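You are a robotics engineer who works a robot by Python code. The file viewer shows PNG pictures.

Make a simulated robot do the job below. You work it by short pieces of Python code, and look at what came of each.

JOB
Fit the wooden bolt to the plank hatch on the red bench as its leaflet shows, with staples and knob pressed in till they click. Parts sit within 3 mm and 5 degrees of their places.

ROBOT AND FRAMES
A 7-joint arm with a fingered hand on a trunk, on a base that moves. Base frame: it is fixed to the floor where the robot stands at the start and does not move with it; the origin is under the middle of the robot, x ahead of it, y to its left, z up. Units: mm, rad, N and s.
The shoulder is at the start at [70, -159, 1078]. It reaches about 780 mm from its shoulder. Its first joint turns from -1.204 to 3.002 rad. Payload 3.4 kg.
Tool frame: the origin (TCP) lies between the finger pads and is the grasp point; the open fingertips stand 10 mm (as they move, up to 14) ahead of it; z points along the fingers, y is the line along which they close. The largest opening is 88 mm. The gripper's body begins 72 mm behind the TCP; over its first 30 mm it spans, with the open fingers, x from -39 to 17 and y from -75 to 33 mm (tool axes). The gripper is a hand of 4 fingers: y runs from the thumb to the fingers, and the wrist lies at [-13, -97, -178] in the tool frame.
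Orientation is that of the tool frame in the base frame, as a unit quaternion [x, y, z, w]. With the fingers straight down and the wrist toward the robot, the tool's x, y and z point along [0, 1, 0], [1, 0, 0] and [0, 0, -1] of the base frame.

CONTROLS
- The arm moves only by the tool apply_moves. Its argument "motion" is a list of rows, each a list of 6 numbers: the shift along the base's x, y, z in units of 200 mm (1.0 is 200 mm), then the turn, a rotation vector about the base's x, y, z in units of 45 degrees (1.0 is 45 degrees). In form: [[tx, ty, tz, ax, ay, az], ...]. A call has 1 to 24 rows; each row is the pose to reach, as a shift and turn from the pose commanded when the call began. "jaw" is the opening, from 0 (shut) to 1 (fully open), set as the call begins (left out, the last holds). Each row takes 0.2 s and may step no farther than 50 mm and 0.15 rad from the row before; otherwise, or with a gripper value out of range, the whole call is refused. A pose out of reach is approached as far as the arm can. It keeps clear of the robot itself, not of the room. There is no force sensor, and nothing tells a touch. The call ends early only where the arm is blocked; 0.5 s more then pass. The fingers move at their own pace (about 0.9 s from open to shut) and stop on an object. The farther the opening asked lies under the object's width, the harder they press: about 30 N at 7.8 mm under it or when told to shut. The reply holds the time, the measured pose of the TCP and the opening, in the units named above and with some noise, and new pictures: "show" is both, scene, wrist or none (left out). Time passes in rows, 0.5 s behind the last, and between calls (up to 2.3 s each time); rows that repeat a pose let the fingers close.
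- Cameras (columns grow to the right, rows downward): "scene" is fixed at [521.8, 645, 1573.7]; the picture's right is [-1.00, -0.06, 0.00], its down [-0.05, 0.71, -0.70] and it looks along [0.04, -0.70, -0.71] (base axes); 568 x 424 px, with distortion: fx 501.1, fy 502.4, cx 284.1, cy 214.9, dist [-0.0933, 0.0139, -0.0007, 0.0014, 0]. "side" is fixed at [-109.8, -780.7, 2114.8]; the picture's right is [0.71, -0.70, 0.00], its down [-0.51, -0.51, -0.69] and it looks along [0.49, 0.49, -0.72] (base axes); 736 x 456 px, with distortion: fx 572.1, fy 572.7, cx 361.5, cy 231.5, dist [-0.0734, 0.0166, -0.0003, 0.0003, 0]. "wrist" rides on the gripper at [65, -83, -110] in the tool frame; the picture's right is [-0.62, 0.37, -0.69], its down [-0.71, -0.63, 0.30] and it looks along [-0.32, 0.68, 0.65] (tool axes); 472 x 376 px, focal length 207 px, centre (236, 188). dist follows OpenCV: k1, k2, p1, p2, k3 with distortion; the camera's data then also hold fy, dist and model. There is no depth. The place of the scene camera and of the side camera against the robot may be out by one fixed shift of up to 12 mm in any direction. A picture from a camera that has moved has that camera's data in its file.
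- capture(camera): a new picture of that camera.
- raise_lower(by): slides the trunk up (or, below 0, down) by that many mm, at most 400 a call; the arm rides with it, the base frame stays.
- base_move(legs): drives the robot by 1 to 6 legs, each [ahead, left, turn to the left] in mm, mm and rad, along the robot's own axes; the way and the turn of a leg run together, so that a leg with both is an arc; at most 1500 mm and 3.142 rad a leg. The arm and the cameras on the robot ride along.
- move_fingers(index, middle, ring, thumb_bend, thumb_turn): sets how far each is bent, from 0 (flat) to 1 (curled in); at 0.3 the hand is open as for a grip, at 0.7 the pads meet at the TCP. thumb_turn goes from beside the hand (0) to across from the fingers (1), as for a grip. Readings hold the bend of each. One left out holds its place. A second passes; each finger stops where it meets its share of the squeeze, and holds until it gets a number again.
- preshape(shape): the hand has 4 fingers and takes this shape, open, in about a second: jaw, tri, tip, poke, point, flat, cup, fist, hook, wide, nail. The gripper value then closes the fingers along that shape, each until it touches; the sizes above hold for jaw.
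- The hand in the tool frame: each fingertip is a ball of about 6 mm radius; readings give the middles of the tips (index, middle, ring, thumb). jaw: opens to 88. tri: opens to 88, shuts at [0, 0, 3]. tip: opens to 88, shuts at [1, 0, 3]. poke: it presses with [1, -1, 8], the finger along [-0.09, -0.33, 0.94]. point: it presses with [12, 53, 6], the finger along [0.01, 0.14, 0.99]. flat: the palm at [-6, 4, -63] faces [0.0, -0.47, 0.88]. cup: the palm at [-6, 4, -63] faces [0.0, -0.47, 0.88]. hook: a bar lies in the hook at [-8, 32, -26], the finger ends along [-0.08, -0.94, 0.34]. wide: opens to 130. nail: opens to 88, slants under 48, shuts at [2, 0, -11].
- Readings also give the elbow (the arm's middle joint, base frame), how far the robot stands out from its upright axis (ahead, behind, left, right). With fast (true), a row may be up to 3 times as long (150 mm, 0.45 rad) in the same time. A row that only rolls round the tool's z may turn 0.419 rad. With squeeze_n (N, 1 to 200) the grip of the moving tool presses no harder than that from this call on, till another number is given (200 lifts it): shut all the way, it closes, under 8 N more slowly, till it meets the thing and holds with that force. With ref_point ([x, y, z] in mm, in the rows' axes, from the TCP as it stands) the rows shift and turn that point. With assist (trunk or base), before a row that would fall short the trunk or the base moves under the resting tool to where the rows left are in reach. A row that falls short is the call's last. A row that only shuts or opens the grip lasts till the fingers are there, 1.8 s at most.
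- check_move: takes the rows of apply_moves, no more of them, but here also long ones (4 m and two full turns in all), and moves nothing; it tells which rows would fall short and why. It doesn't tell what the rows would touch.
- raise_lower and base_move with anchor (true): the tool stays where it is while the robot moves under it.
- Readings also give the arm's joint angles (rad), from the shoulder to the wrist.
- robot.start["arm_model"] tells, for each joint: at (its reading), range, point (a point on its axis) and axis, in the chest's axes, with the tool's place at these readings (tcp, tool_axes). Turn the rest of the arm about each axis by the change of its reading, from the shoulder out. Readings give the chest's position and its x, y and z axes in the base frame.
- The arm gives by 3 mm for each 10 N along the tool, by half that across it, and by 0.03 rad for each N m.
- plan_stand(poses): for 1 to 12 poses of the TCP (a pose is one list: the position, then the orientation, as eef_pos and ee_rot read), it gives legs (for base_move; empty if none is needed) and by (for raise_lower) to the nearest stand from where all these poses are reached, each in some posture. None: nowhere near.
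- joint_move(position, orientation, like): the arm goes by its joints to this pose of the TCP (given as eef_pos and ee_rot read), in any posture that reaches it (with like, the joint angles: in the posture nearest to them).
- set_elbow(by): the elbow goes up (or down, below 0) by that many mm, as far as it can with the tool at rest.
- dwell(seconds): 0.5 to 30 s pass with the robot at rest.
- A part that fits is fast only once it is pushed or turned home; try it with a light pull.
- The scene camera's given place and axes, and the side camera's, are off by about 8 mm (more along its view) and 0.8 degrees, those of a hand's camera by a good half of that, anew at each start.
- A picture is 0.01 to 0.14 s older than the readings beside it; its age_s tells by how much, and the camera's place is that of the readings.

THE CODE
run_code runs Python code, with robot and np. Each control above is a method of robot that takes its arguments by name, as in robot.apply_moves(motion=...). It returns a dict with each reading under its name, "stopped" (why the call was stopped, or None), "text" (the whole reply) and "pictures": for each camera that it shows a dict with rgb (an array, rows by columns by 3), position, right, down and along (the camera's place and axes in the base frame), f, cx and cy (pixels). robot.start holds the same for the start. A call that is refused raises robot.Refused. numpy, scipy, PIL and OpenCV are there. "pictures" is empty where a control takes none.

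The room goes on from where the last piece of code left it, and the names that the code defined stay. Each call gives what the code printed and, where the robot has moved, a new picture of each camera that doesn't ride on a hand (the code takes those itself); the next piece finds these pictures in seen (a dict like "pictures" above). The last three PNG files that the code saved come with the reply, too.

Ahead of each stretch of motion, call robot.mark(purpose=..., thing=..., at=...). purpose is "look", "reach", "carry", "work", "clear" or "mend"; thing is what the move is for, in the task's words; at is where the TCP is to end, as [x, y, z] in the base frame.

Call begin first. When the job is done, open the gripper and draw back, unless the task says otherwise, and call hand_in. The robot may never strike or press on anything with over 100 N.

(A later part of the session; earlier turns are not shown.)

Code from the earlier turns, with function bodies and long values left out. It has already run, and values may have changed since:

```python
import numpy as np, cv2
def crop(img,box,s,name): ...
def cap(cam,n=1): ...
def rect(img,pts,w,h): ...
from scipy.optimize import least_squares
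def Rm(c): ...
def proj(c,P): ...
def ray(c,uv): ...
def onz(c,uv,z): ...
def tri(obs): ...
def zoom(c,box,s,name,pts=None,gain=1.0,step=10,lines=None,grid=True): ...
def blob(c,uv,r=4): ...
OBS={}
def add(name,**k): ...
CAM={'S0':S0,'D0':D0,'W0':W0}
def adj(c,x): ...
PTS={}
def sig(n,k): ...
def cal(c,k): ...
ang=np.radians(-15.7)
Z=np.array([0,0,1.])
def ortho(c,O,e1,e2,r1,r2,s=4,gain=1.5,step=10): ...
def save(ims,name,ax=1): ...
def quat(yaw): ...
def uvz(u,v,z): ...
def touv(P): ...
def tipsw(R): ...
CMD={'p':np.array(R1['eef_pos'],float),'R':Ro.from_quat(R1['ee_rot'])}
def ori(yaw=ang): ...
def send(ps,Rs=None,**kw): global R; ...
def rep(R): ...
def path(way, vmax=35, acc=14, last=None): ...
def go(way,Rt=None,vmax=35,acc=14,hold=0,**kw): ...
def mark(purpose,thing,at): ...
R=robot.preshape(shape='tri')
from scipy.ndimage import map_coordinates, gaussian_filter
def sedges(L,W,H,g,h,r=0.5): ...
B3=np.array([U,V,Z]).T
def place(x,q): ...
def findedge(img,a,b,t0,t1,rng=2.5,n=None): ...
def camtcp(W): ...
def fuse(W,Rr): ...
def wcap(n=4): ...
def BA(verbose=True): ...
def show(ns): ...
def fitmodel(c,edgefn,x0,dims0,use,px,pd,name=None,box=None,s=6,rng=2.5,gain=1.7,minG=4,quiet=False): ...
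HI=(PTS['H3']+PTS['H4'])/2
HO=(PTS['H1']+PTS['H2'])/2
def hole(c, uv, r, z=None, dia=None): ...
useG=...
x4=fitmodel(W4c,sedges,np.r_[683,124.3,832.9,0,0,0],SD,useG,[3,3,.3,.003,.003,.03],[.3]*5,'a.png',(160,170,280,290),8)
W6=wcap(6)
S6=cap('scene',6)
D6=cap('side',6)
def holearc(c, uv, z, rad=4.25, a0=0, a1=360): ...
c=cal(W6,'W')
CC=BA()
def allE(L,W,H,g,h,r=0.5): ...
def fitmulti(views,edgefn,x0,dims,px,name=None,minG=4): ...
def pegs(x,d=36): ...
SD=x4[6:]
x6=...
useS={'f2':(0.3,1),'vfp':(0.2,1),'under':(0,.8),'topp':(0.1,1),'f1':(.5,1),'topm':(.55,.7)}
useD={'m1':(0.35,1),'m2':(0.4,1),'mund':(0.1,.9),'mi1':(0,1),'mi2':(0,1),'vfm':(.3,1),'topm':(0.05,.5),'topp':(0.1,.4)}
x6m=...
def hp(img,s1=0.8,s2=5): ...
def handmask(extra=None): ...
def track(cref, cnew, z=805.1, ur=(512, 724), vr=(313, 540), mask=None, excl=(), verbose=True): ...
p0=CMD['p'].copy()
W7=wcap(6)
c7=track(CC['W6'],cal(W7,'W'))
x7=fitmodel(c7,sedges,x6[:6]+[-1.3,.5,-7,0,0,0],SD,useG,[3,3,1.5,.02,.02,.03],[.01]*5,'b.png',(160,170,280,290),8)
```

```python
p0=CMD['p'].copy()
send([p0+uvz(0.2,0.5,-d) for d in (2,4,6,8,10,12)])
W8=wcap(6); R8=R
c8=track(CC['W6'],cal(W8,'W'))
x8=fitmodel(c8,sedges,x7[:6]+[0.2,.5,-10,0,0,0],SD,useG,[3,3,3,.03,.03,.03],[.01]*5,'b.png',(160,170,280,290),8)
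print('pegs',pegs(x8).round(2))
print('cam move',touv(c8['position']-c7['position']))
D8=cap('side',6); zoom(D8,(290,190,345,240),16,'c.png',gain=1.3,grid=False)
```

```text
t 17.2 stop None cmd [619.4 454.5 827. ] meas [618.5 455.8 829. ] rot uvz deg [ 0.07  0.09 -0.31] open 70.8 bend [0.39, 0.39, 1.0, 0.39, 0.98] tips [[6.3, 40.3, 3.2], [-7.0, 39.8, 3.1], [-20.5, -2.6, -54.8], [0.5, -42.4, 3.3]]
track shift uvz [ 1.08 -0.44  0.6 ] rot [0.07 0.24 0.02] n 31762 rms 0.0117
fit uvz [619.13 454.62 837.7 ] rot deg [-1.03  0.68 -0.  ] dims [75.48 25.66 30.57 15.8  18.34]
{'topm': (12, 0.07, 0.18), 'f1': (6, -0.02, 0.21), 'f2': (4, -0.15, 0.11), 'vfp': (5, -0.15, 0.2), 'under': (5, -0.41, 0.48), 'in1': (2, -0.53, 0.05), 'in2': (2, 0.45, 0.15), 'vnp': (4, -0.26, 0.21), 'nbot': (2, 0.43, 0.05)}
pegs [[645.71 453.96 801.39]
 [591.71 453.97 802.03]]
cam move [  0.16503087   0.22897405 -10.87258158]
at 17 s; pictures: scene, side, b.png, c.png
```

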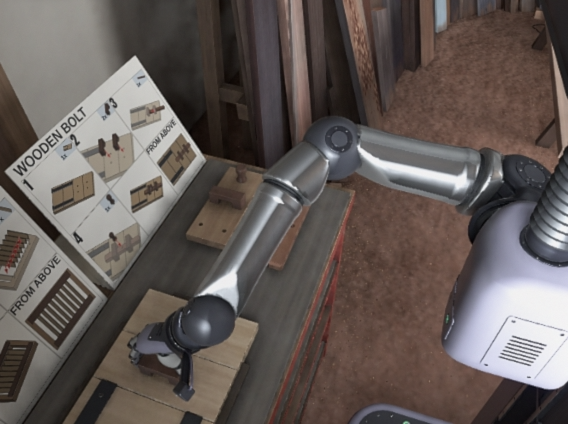

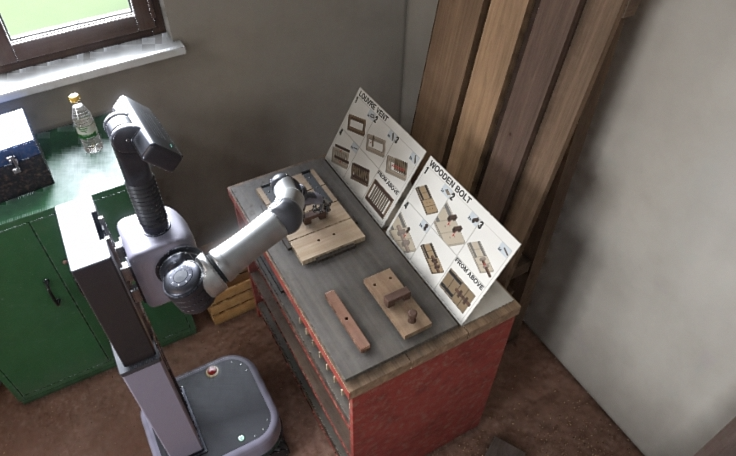

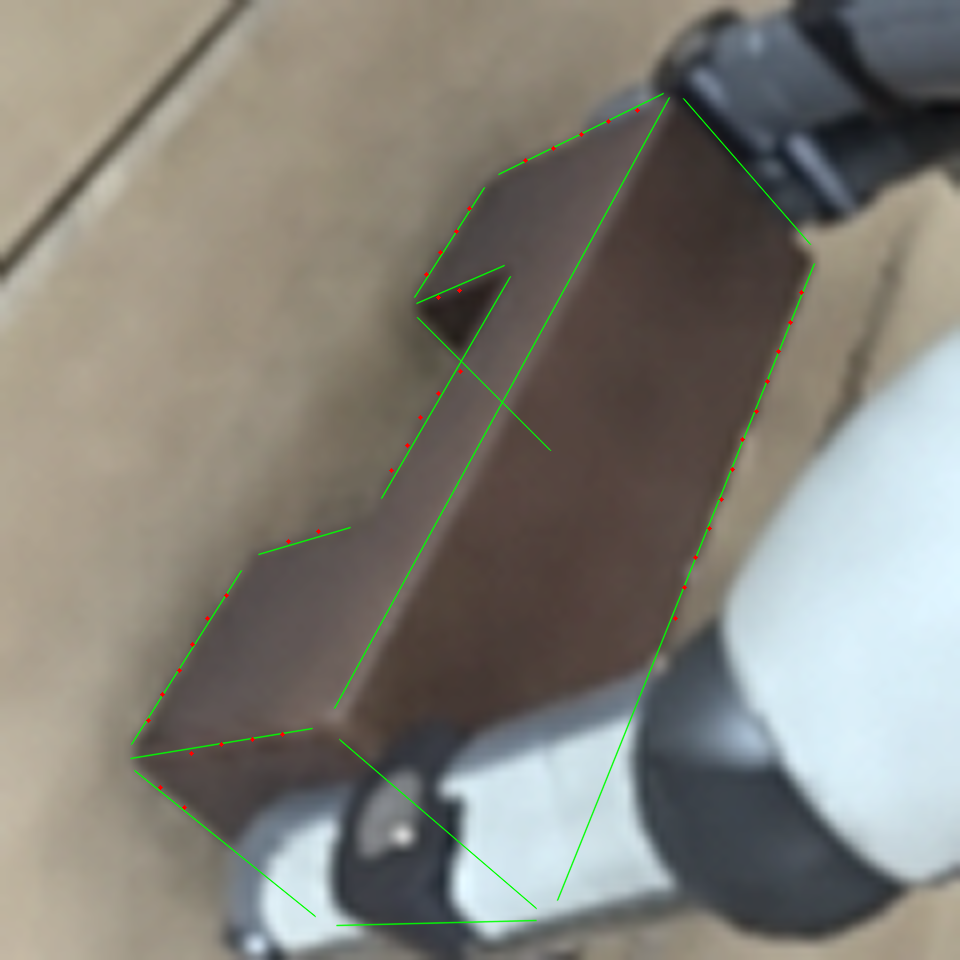

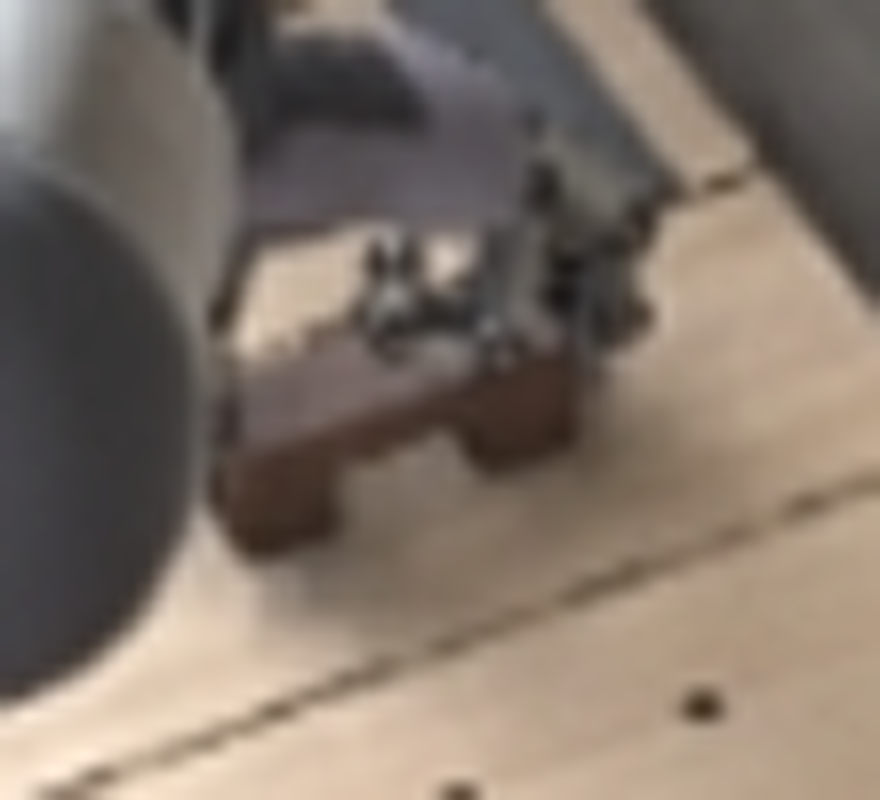

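```python
def state(xprev,dz=0,name='b.png',ref=None,**k):
    W=wcap(6); c=track(ref or CC['W6'],cal(W,'W'),**k)
    x=fitmodel(c,sedges,xprev[:6]+[0,0,dz,0,0,0],SD,useG,[3,3,3,.03,.03,.03],[.01]*5,name,(160,160,290,300),7,quiet=True)
    print('pegs',pegs(x).round(2),'cam',touv(c['position']).round(2)); return c,x
mark('work','first staple',HI+Z*21)
pS=CMD['p'].copy()
send([pS-Z*d for d in (2.5,5,7.5,9)])
c9,x9=state(x8,-2)
print(touv(c8['position']))
```

```text
t 18.1 stop None cmd [619.4 454.5 818. ] meas [617.8 455.2 826.5] rot uvz deg [ 0.25 -0.62 -0.24] open 70.8 bend [0.39, 0.39, 1.0, 0.39, 0.99] tips [[6.3, 40.3, 3.2], [-7.0, 39.8, 3.1], [-20.5, -2.6, -54.8], [0.5, -42.4, 3.3]]
track shift uvz [1.28 0.14 1.32] rot [ 0.12  0.25 -0.02] n 31461 rms 0.0127
fit uvz [618.48 454.89 836.58] rot deg [-1.01 -0.25 -0.  ] dims [75.48 25.66 30.57 15.8  18.34]
pegs [[645.63 454.26 800.7 ]
 [591.63 454.26 800.47]] cam [534.01 522.09 938.68]
[535.64656702 522.09161064 941.33293328]
at 18 s; pictures: scene, side, b.png
```

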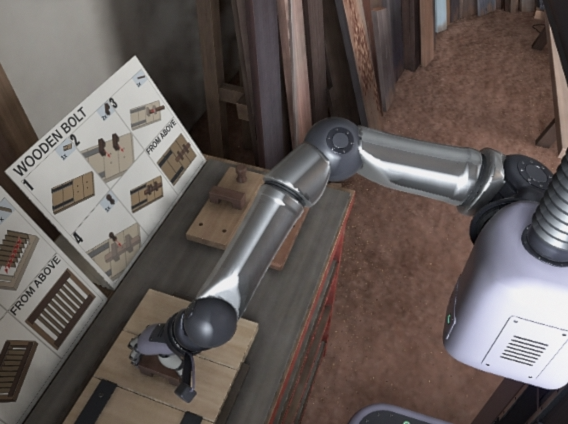

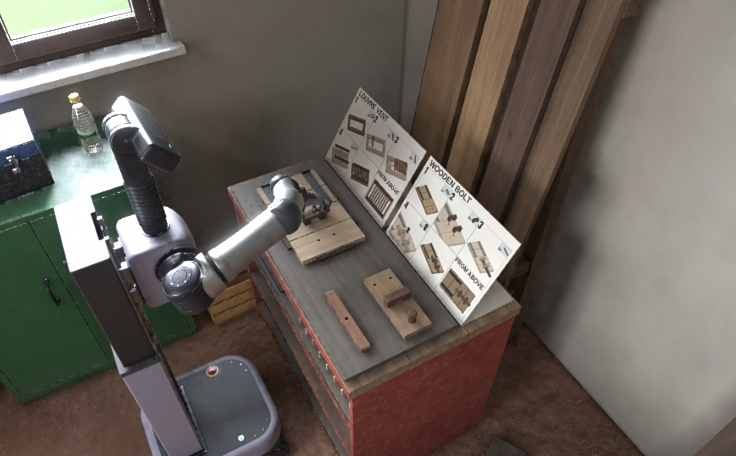

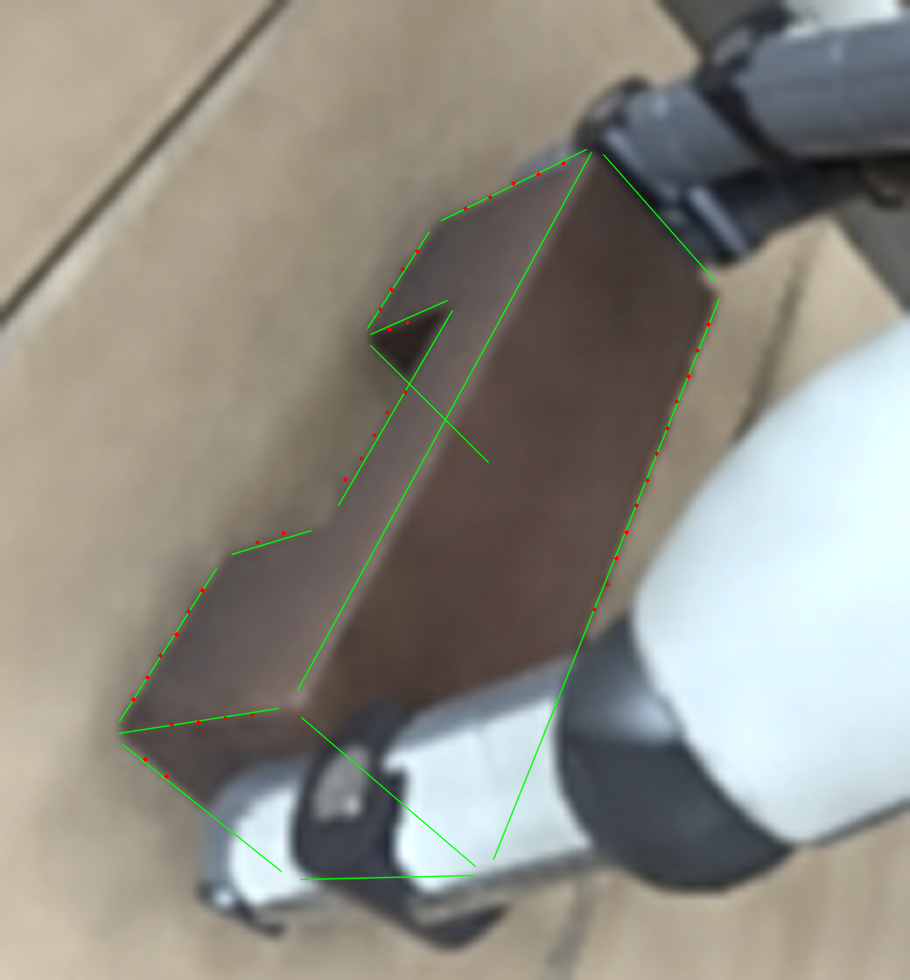

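```python
send([pS-Z*d for d in (11.5,14)])
c10,x10=state(x9,0)
```

```text
t 18.7 stop None cmd [619.4 454.5 813. ] meas [617.9 455.3 826. ] rot uvz deg [ 0.43 -0.76 -0.4 ] open 70.5 bend [0.39, 0.39, 1.0, 0.4, 0.99] tips [[6.3, 40.3, 3.2], [-8.3, 40.7, 3.1], [-20.5, -2.6, -54.8], [0.5, -42.4, 3.3]]
track shift uvz [ 0.91 -0.12  1.17] rot [0.13 0.25 0.06] n 31154 rms 0.0127
fit uvz [618.39 454.94 836.6 ] rot deg [-0.96 -0.4   0.04] dims [75.48 25.66 30.57 15.8  18.34]
pegs [[645.64 454.36 800.8 ]
 [591.64 454.32 800.42]] cam [533.85 522.15 938.09]
at 19 s; pictures: scene, side, b.png
```

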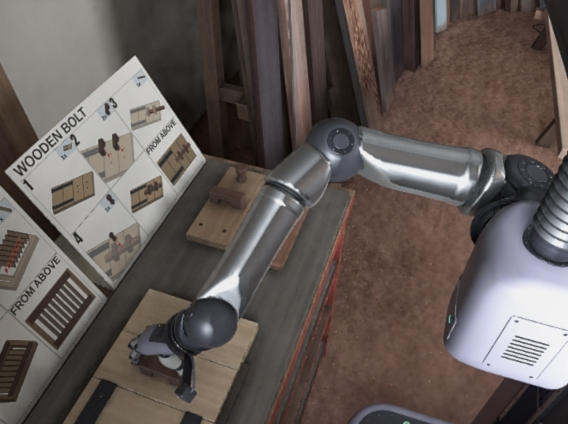

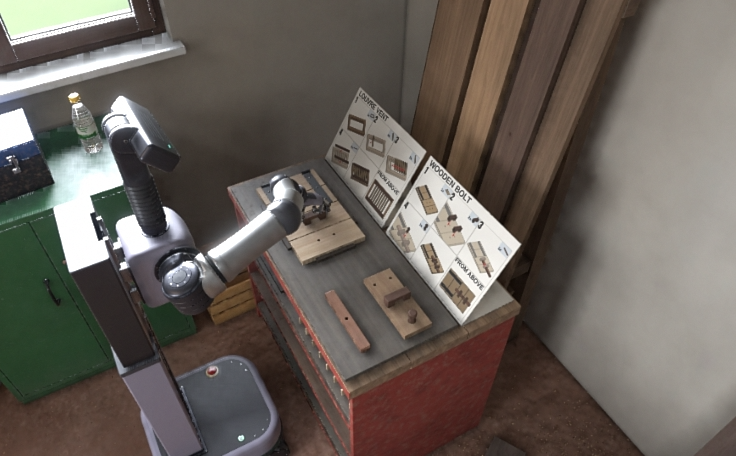

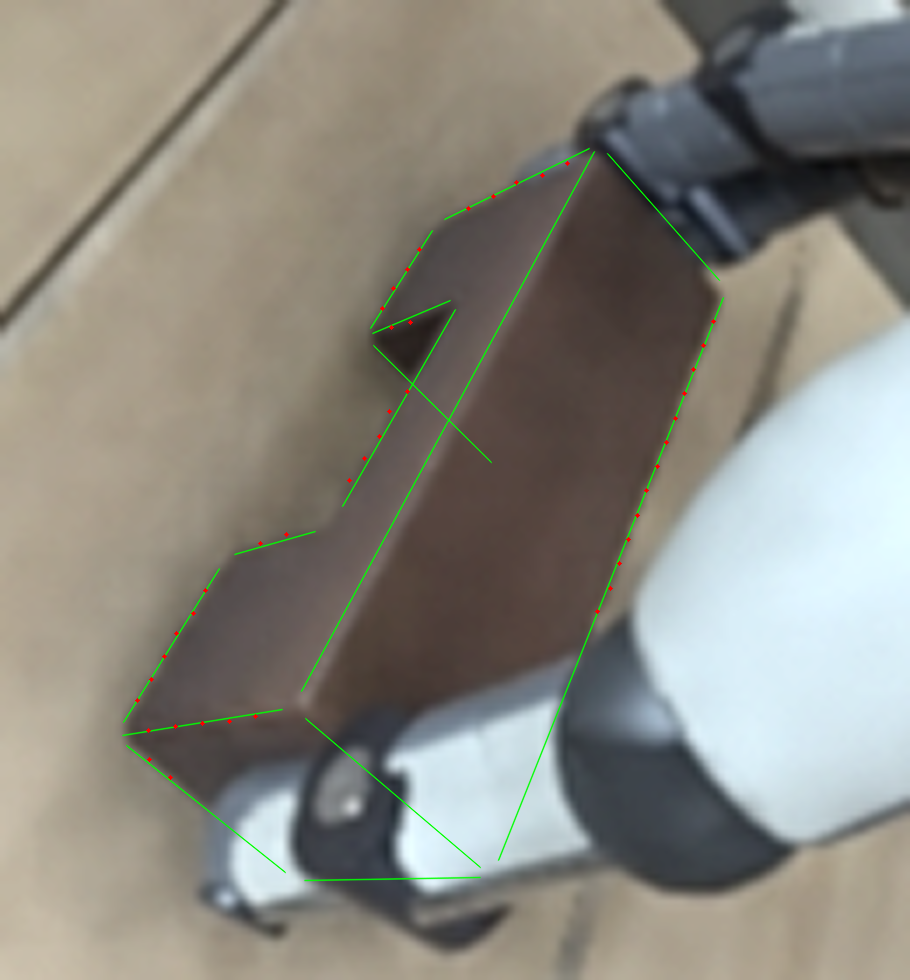

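```python
send([pS-Z*d for d in (9,4,1.5,-0.3)])
c11,x11=state(x10,0)
```

```text
t 19.8 stop None cmd [619.4 454.5 827.3] meas [618.3 456.  826.4] rot uvz deg [-0.02 -0.41 -0.31] open 70.6 bend [0.39, 0.39, 1.0, 0.39, 0.99] tips [[6.3, 40.3, 3.2], [-8.3, 40.7, 3.1], [-20.5, -2.6, -54.8], [0.5, -42.4, 3.3]]
track shift uvz [ 0.72 -0.51  1.23] rot [ 0.12  0.34 -0.02] n 31301 rms 0.0123
fit uvz [618.49 454.82 836.47] rot deg [-0.92 -0.3   0.04] dims [75.48 25.66 30.57 15.8  18.34]
pegs [[645.67 454.26 800.62]
 [591.67 454.23 800.34]] cam [534.4  522.58 939.34]
at 20 s; pictures: scene, side, b.png
```

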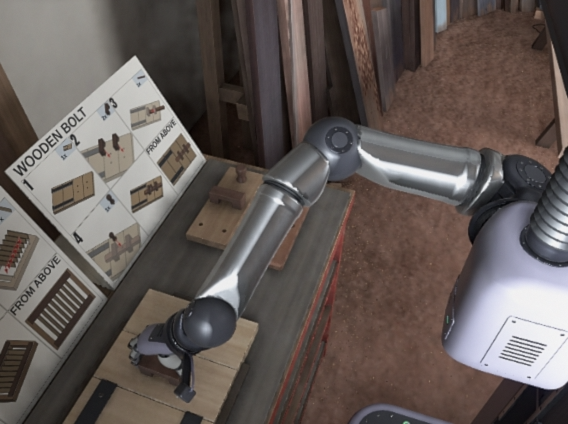

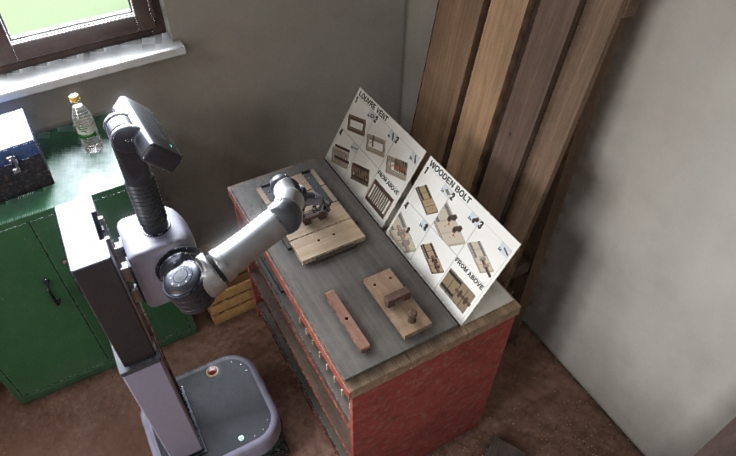

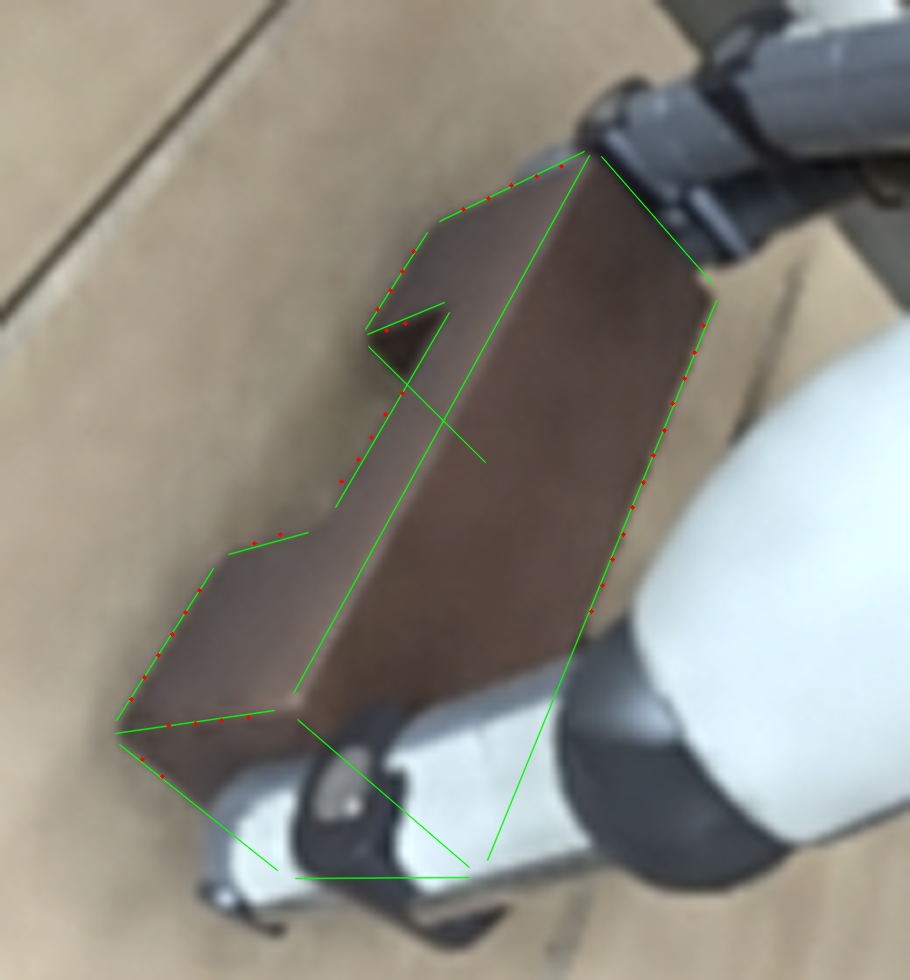

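```python
send([pS+Z*2.3])
c12,x12=state(x11,0)
D12=cap('side',6)
a=zoom(D8,(290,215,375,270),8,None,gain=1.2,grid=False); b=zoom(D12,(290,215,375,270),8,None,gain=1.2,grid=False); save([a,b],'c.png')
print([ (blob(D12,OBS[n]['D0'],3)-blob(D8,OBS[n]['D0'],3)).round(2) for n in ['H1','H2','BH']])
```

```text
t 20.2 stop None cmd [619.4 454.5 829.3] meas [618.3 455.9 826.6] rot uvz deg [-0.02 -0.41 -0.31] open 70.6 bend [0.39, 0.39, 1.0, 0.39, 0.99] tips [[6.3, 40.3, 3.2], [-8.3, 40.7, 3.1], [-20.5, -2.6, -54.8], [0.5, -42.4, 3.3]]
track shift uvz [ 0.72 -0.46  1.18] rot [ 0.12  0.35 -0.  ] n 31342 rms 0.0125
fit uvz [618.53 454.81 836.48] rot deg [-0.86 -0.2   0.05] dims [75.48 25.66 30.57 15.8  18.34]
pegs [[645.66 454.3  800.58]
 [591.66 454.25 800.4 ]] cam [534.46 522.6  939.49]
[array([0.02, 0.01]), array([0., 0.]), array([0., 0.])]
at 20 s; pictures: scene, side, b.png, c.png
```

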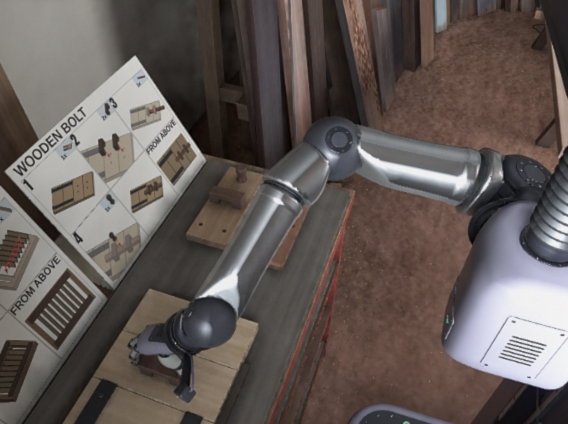

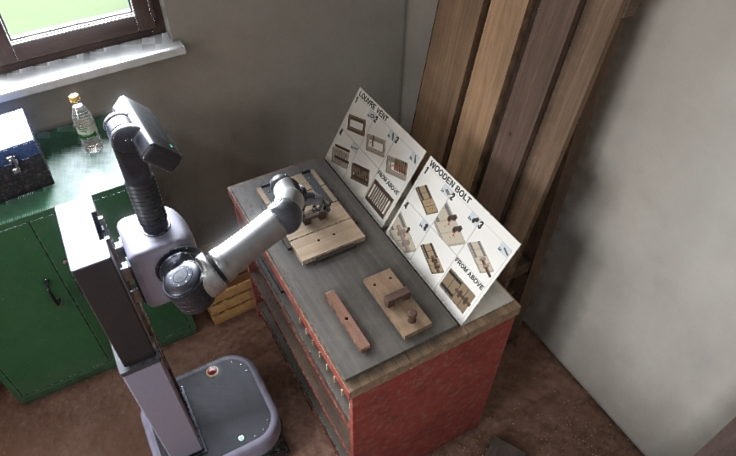

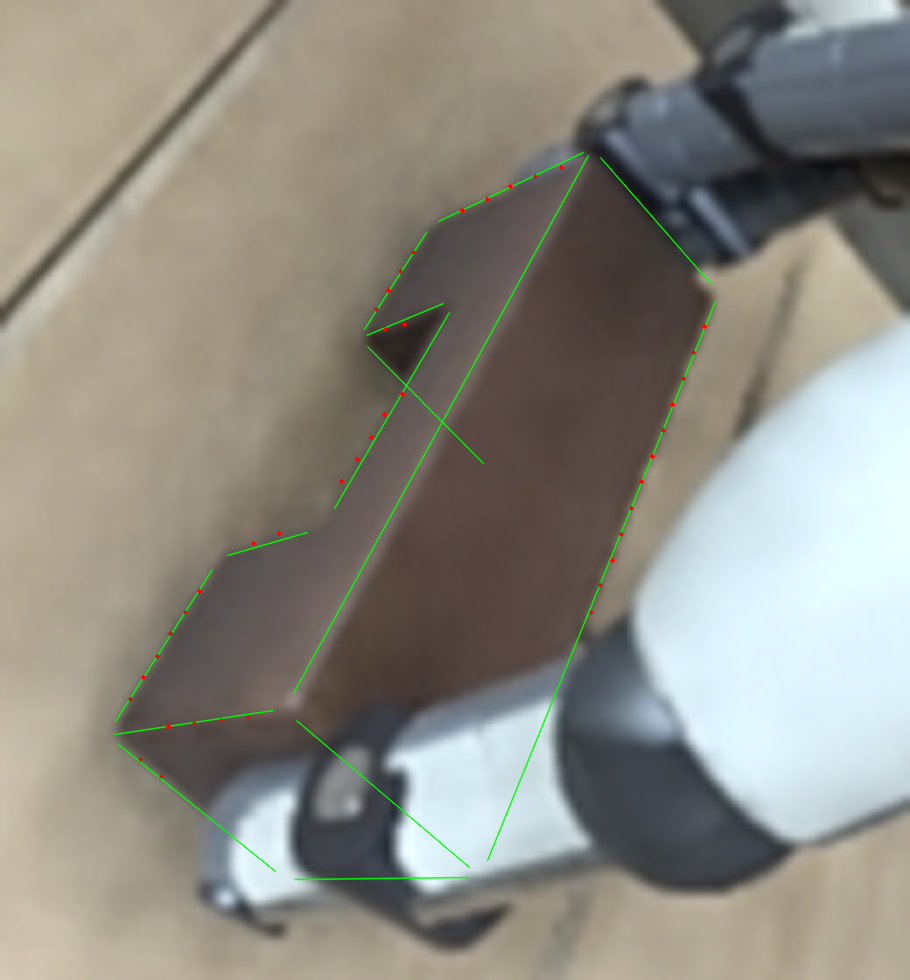

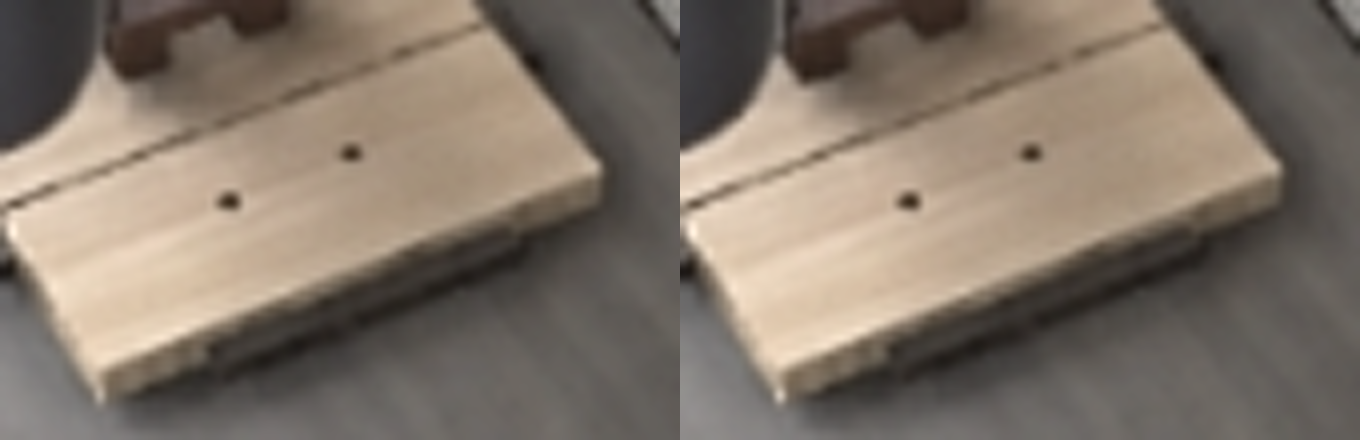

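```python
p0=CMD['p'].copy()
mark('clear','first staple',p0+Z*25)
send([p0-Z*2,p0-Z*1,p0+Z*6,p0+Z*22],jaw=1.0)
B0=np.mean([PTS[n] for n in ['Ba','Bb','Bc','Bd']],0); print(touv(B0))
mark('reach','second staple',uvz(684,44.5,826))
go([uvz(622,440,885),uvz(685,43,885),uvz(685,43,848)],Rt=ori(ang-0.002),vmax=42,acc=14)
W13=wcap(6); R13=R; S13=cap('scene',6); D13=cap('side',6)
c13=cal(W13,'W')
xB=fitmodel(c13,sedges,np.r_[683.5,44.3,833,0,0,0],SD,{**useG,'far':(0,1),'near':(.5,1)},[3,3,.7,.003,.003,.03],[.01]*5,'a.png',(130,170,280,310),7)
print('staple - tcp',xB[:3]-touv(W13['tcp']))
xI=fitmulti([(cal(S13,'S'),{'f2':(0,1),'vfp':(0.1,1),'under':(0,.8),'f1':(0,1),'topm':(0,1),'far':(0,1),'in1':(0,1),'vnm':(0,1),'nbot':(0,1)},(130,345,190,395),.3),(cal(D13,'D'),{'m1':(0,1),'m2':(0,1),'mund':(0.1,.9),'mi1':(0,1),'vfm':(0,1),'topm':(0,1),'topp':(0,1),'far':(0,1),'vnp':(0,1)},(296,200,332,232),.3)],allE,[619,453.9,835.5,0,0,0],SD,[3,3,3,.03,.03,.03],'b.png')
```

```text
t 21.5 stop None cmd [619.4 454.5 851.3] meas [617.9 453.7 851.1] rot uvz deg [ 0.07  0.09 -0.31] open 82.1 bend [0.31, 0.3, 0.96, 0.34, 0.98] tips [[7.6, 47.6, 2.7], [-7.4, 49.7, 3.0], [-20.9, -5.1, -48.0], [-0.6, -50.4, 1.1]]
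[683.78769447  44.1098188  832.50550656]
t 25.4 stop None cmd [685.  43. 848.] meas [683.5  43.6 848.4] rot uvz deg [ 0.07  0.09 -0.31] open 82.1 bend [0.31, 0.3, 0.95, 0.34, 0.98] tips [[7.6, 47.6, 2.7], [-7.4, 49.7, 3.0], [-21.4, -5.5, -47.2], [-0.6, -50.4, 1.1]]
fit uvz [684.75  44.11 833.01] rot deg [-0.07 -0.04  0.15] dims [75.48 25.66 30.57 15.8  18.34]
{'topm': (11, -0.24, 0.57), 'f1': (6, 0.04, 0.07), 'f2': (4, 0.17, 0.11), 'vfp': (4, -0.34, 0.35), 'under': (5, -0.21, 0.08), 'in1': (1, -0.1, 0.0), 'in2': (2, 0.61, 0.1), 'vnp': (4, -0.27, 0.13), 'nbot': (2, -0.2, 1.1), 'far': (5, 0.5, 0.11), 'near': (3, 0.1, 0.08)}
staple - tcp [  0.53042299   0.46052941 -15.07891146]
multi uvz [619.42 452.98 836.84] rot deg [ 2.91 -0.25  0.37]
{(0, 'f2'): (2, -0.2), (0, 'vfp'): (2, 0.1), (0, 'under'): (2, 0.86), (0, 'f1'): (2, -0.36), (0, 'topm'): (10, -0.0), (0, 'far'): (3, 0.17), (0, 'in1'): (2, -0.01), (0, 'vnm'): (2, -0.19), (0, 'nbot'): (3, -0.49), (1, 'm1'): (2, 0.31), (1, 'm2'): (2, 0.65), (1, 'mund'): (2, 0.46), (1, 'mi1'): (2, 0.46), (1, 'vfm'): (2, -0.21), (1, 'topm'): (5, -0.04), (1, 'topp'): (5, -1.07), (1, 'far'): (2, 0.15), (1, 'vnp'): (2, 0.09)}
at 25 s; pictures: scene, side, a.png, b.png
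```

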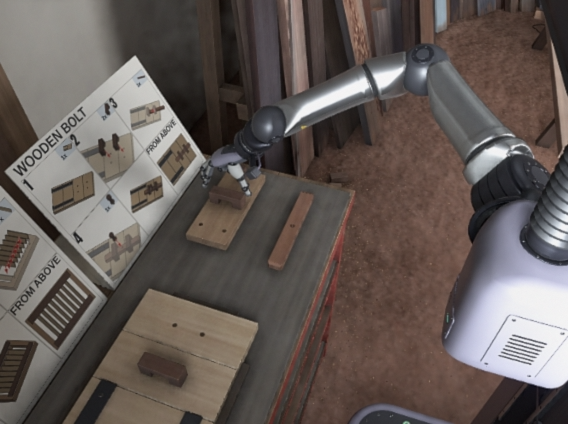

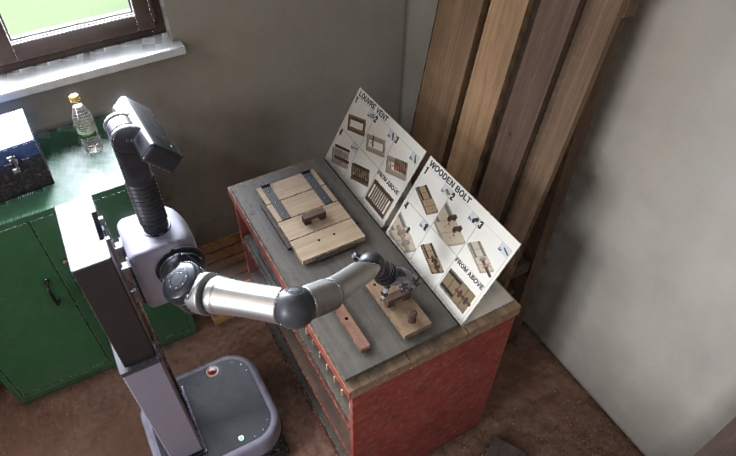

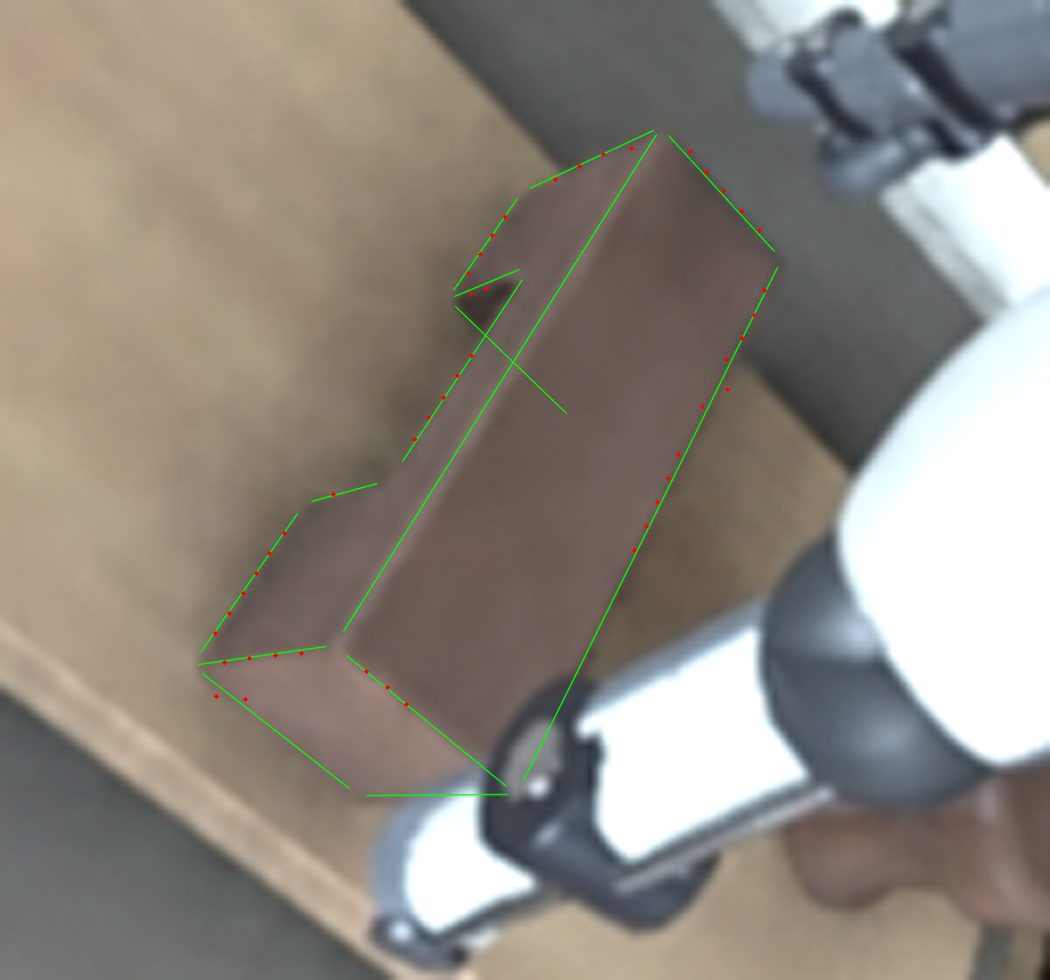

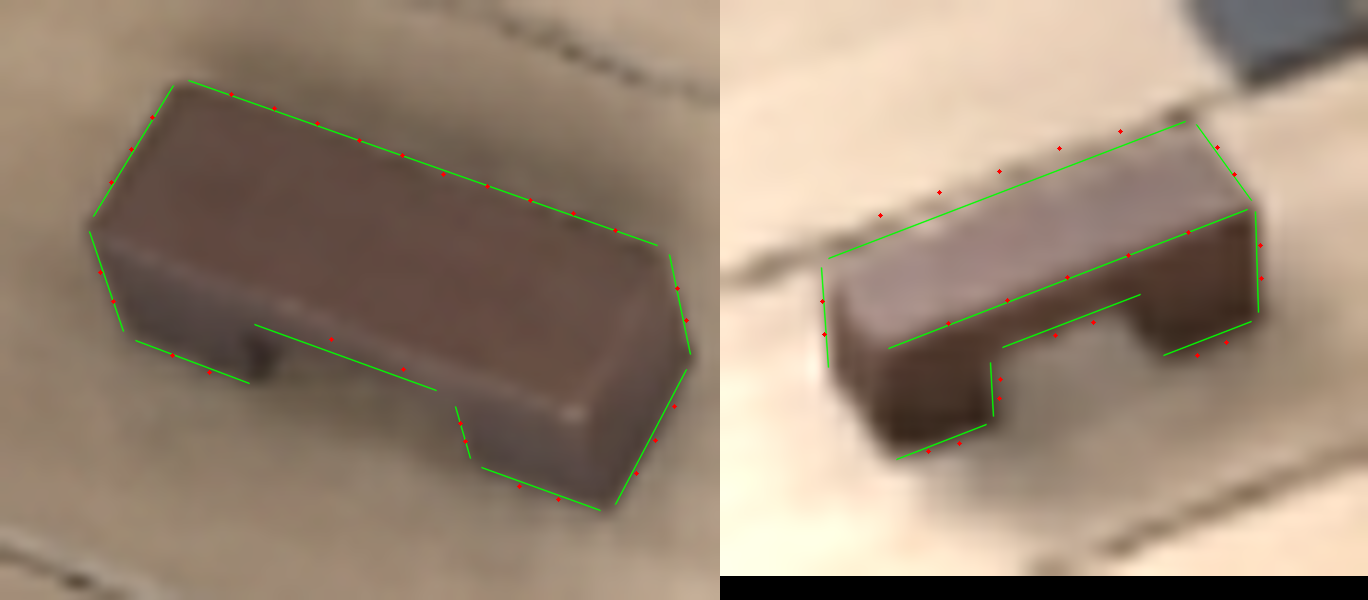

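```python
p0=CMD['p'].copy()
go([p0+uvz(0.6,1.2,-22)],vmax=12,acc=8)
W14=wcap(4)
send([CMD['p']],jaw=0.0)
W15=wcap(6)
x15=fitmodel(cal(W15,'W'),sedges,np.r_[684.3,44.2,833,0,0,0],SD,useG,[3,3,1,.003,.003,.03],[.01]*5,'b.png',(160,160,290,300),7)
print('staple - tcp',x15[:3]-touv(W15['tcp']))
a=zoom(W14,(150,160,290,320),5,None,gain=1.8); b=zoom(W15,(150,160,290,320),5,None,gain=1.8); save([a,b],'a.png')
```

```text
t 26.4 stop None cmd [685.6  44.2 826. ] meas [684.3  45.2 828.2] rot uvz deg [ 0.07  0.09 -0.31] open 82.1 bend [0.31, 0.3, 0.95, 0.34, 0.98] tips [[7.6, 47.6, 2.7], [-7.4, 49.7, 3.0], [-21.4, -5.5, -47.2], [-0.6, -50.4, 1.1]]
t 27.4 stop None cmd [685.6  44.2 826. ] meas [684.5  45.  828.3] rot uvz deg [ 0.07  0.09 -0.31] open 74.5 bend [0.32, 0.39, 0.95, 0.37, 0.98] tips [[7.4, 45.8, 3.2], [-8.0, 39.9, 2.8], [-21.4, -5.5, -47.2], [-0.5, -46.9, 2.7]]
fit uvz [683.47  43.37 833.23] rot deg [-0.09  0.03  0.02] dims [75.48 25.66 30.57 15.8  18.34]
{'topm': (12, 0.2, 0.73), 'f1': (6, 0.21, 0.17), 'f2': (4, -0.03, 0.08), 'vfp': (5, 0.13, 0.28), 'under': (5, -0.23, 0.17), 'in1': (2, 0.3, 0.7), 'in2': (2, 0.44, 0.05), 'vnp': (5, 0.22, 0.34), 'nbot': (1, -0.79, 0.0)}
staple - tcp [-1.14695351 -1.04769904  5.80168925]
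at 27 s; pictures: scene, side, b.png, a.png
```

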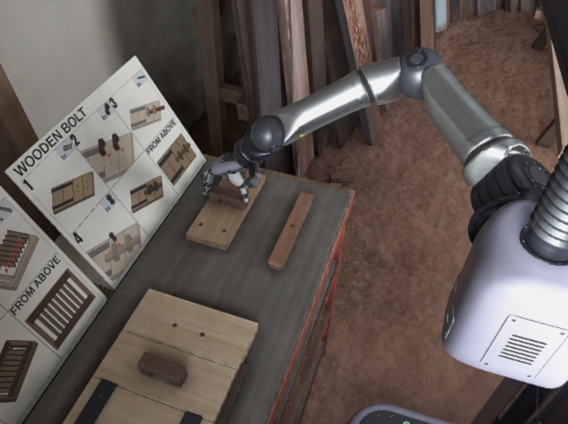

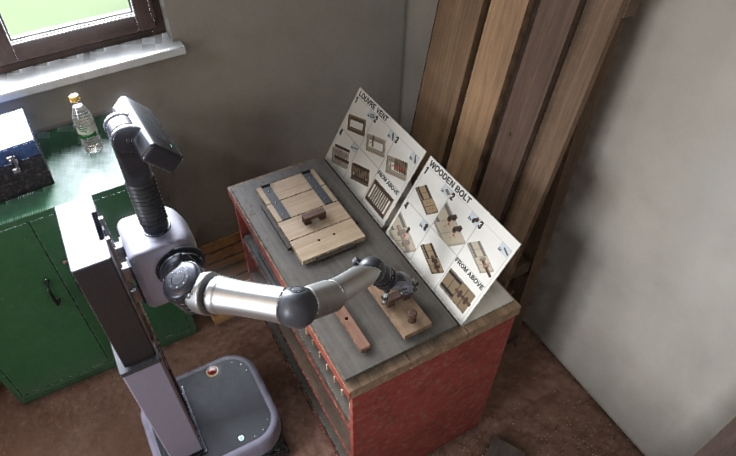

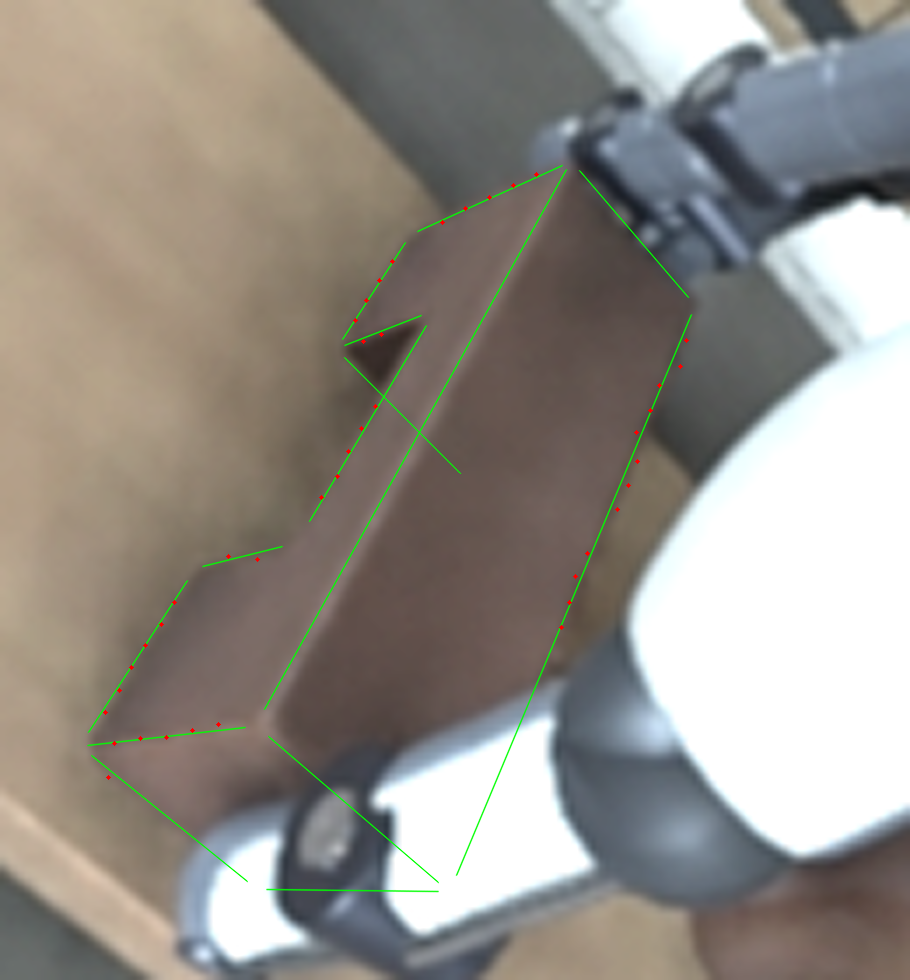

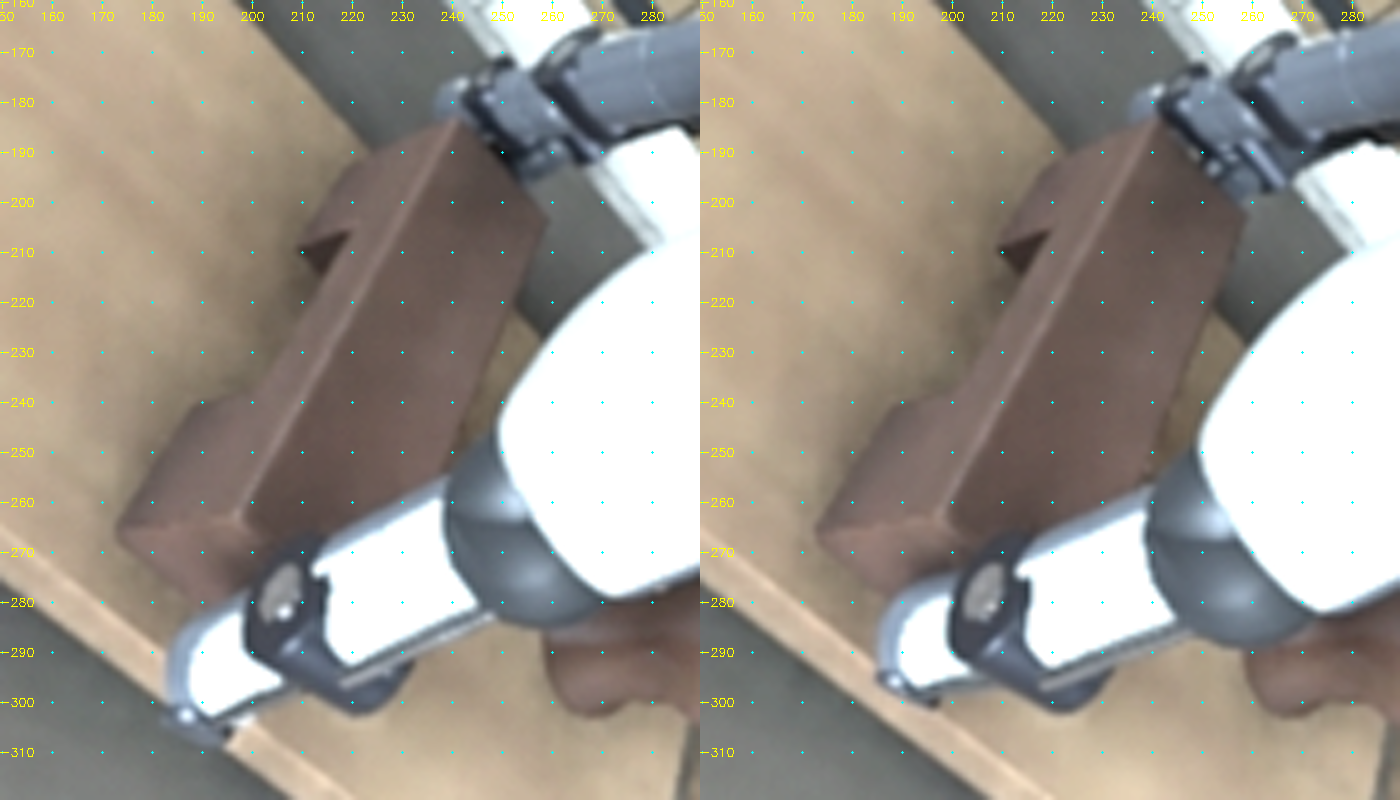

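```python
mark('carry','second staple',HO+Z*23)
p0=CMD['p'].copy()
send([p0+Z*d for d in (0.5,2.5,7,14,22,28)])
W16=wcap(6)
x16=fitmodel(cal(W16,'W'),sedges,np.r_[touv(W16['tcp'])+[-0.5,-1,6.5],0,0,0],SD,useG,[3,3,2,.03,.03,.03],[.01]*5,'b.png',(140,160,290,300),7)
print('staple - tcp',x16[:3]-touv(W16['tcp']))
```

```text
t 29.1 stop None cmd [685.6  44.2 854. ] meas [685.5  46.1 854.8] rot uvz deg [ 0.07  0.09 -0.31] open 74.6 bend [0.35, 0.38, 1.0, 0.41, 0.99] tips [[7.4, 43.3, 4.1], [-7.8, 40.7, 3.1], [-20.9, -4.9, -55.0], [-0.7, -41.5, 3.2]]
fit uvz [686.04  46.4  861.83] rot deg [-3.87  1.4  -0.11] dims [75.48 25.66 30.57 15.8  18.34]
{'topm': (12, -0.02, 0.66), 'f1': (6, 0.24, 0.04), 'f2': (4, -0.06, 0.11), 'vfp': (5, -0.04, 0.32), 'under': (5, -0.19, 0.17), 'in1': (2, -0.23, 0.05), 'in2': (2, 0.27, 0.45), 'vnp': (3, 0.23, 0.19), 'nbot': (2, -0.28, 0.0)}
staple - tcp [0.93587426 0.33957148 6.9309737 ]
at 29 s; pictures: scene, side, b.png
```

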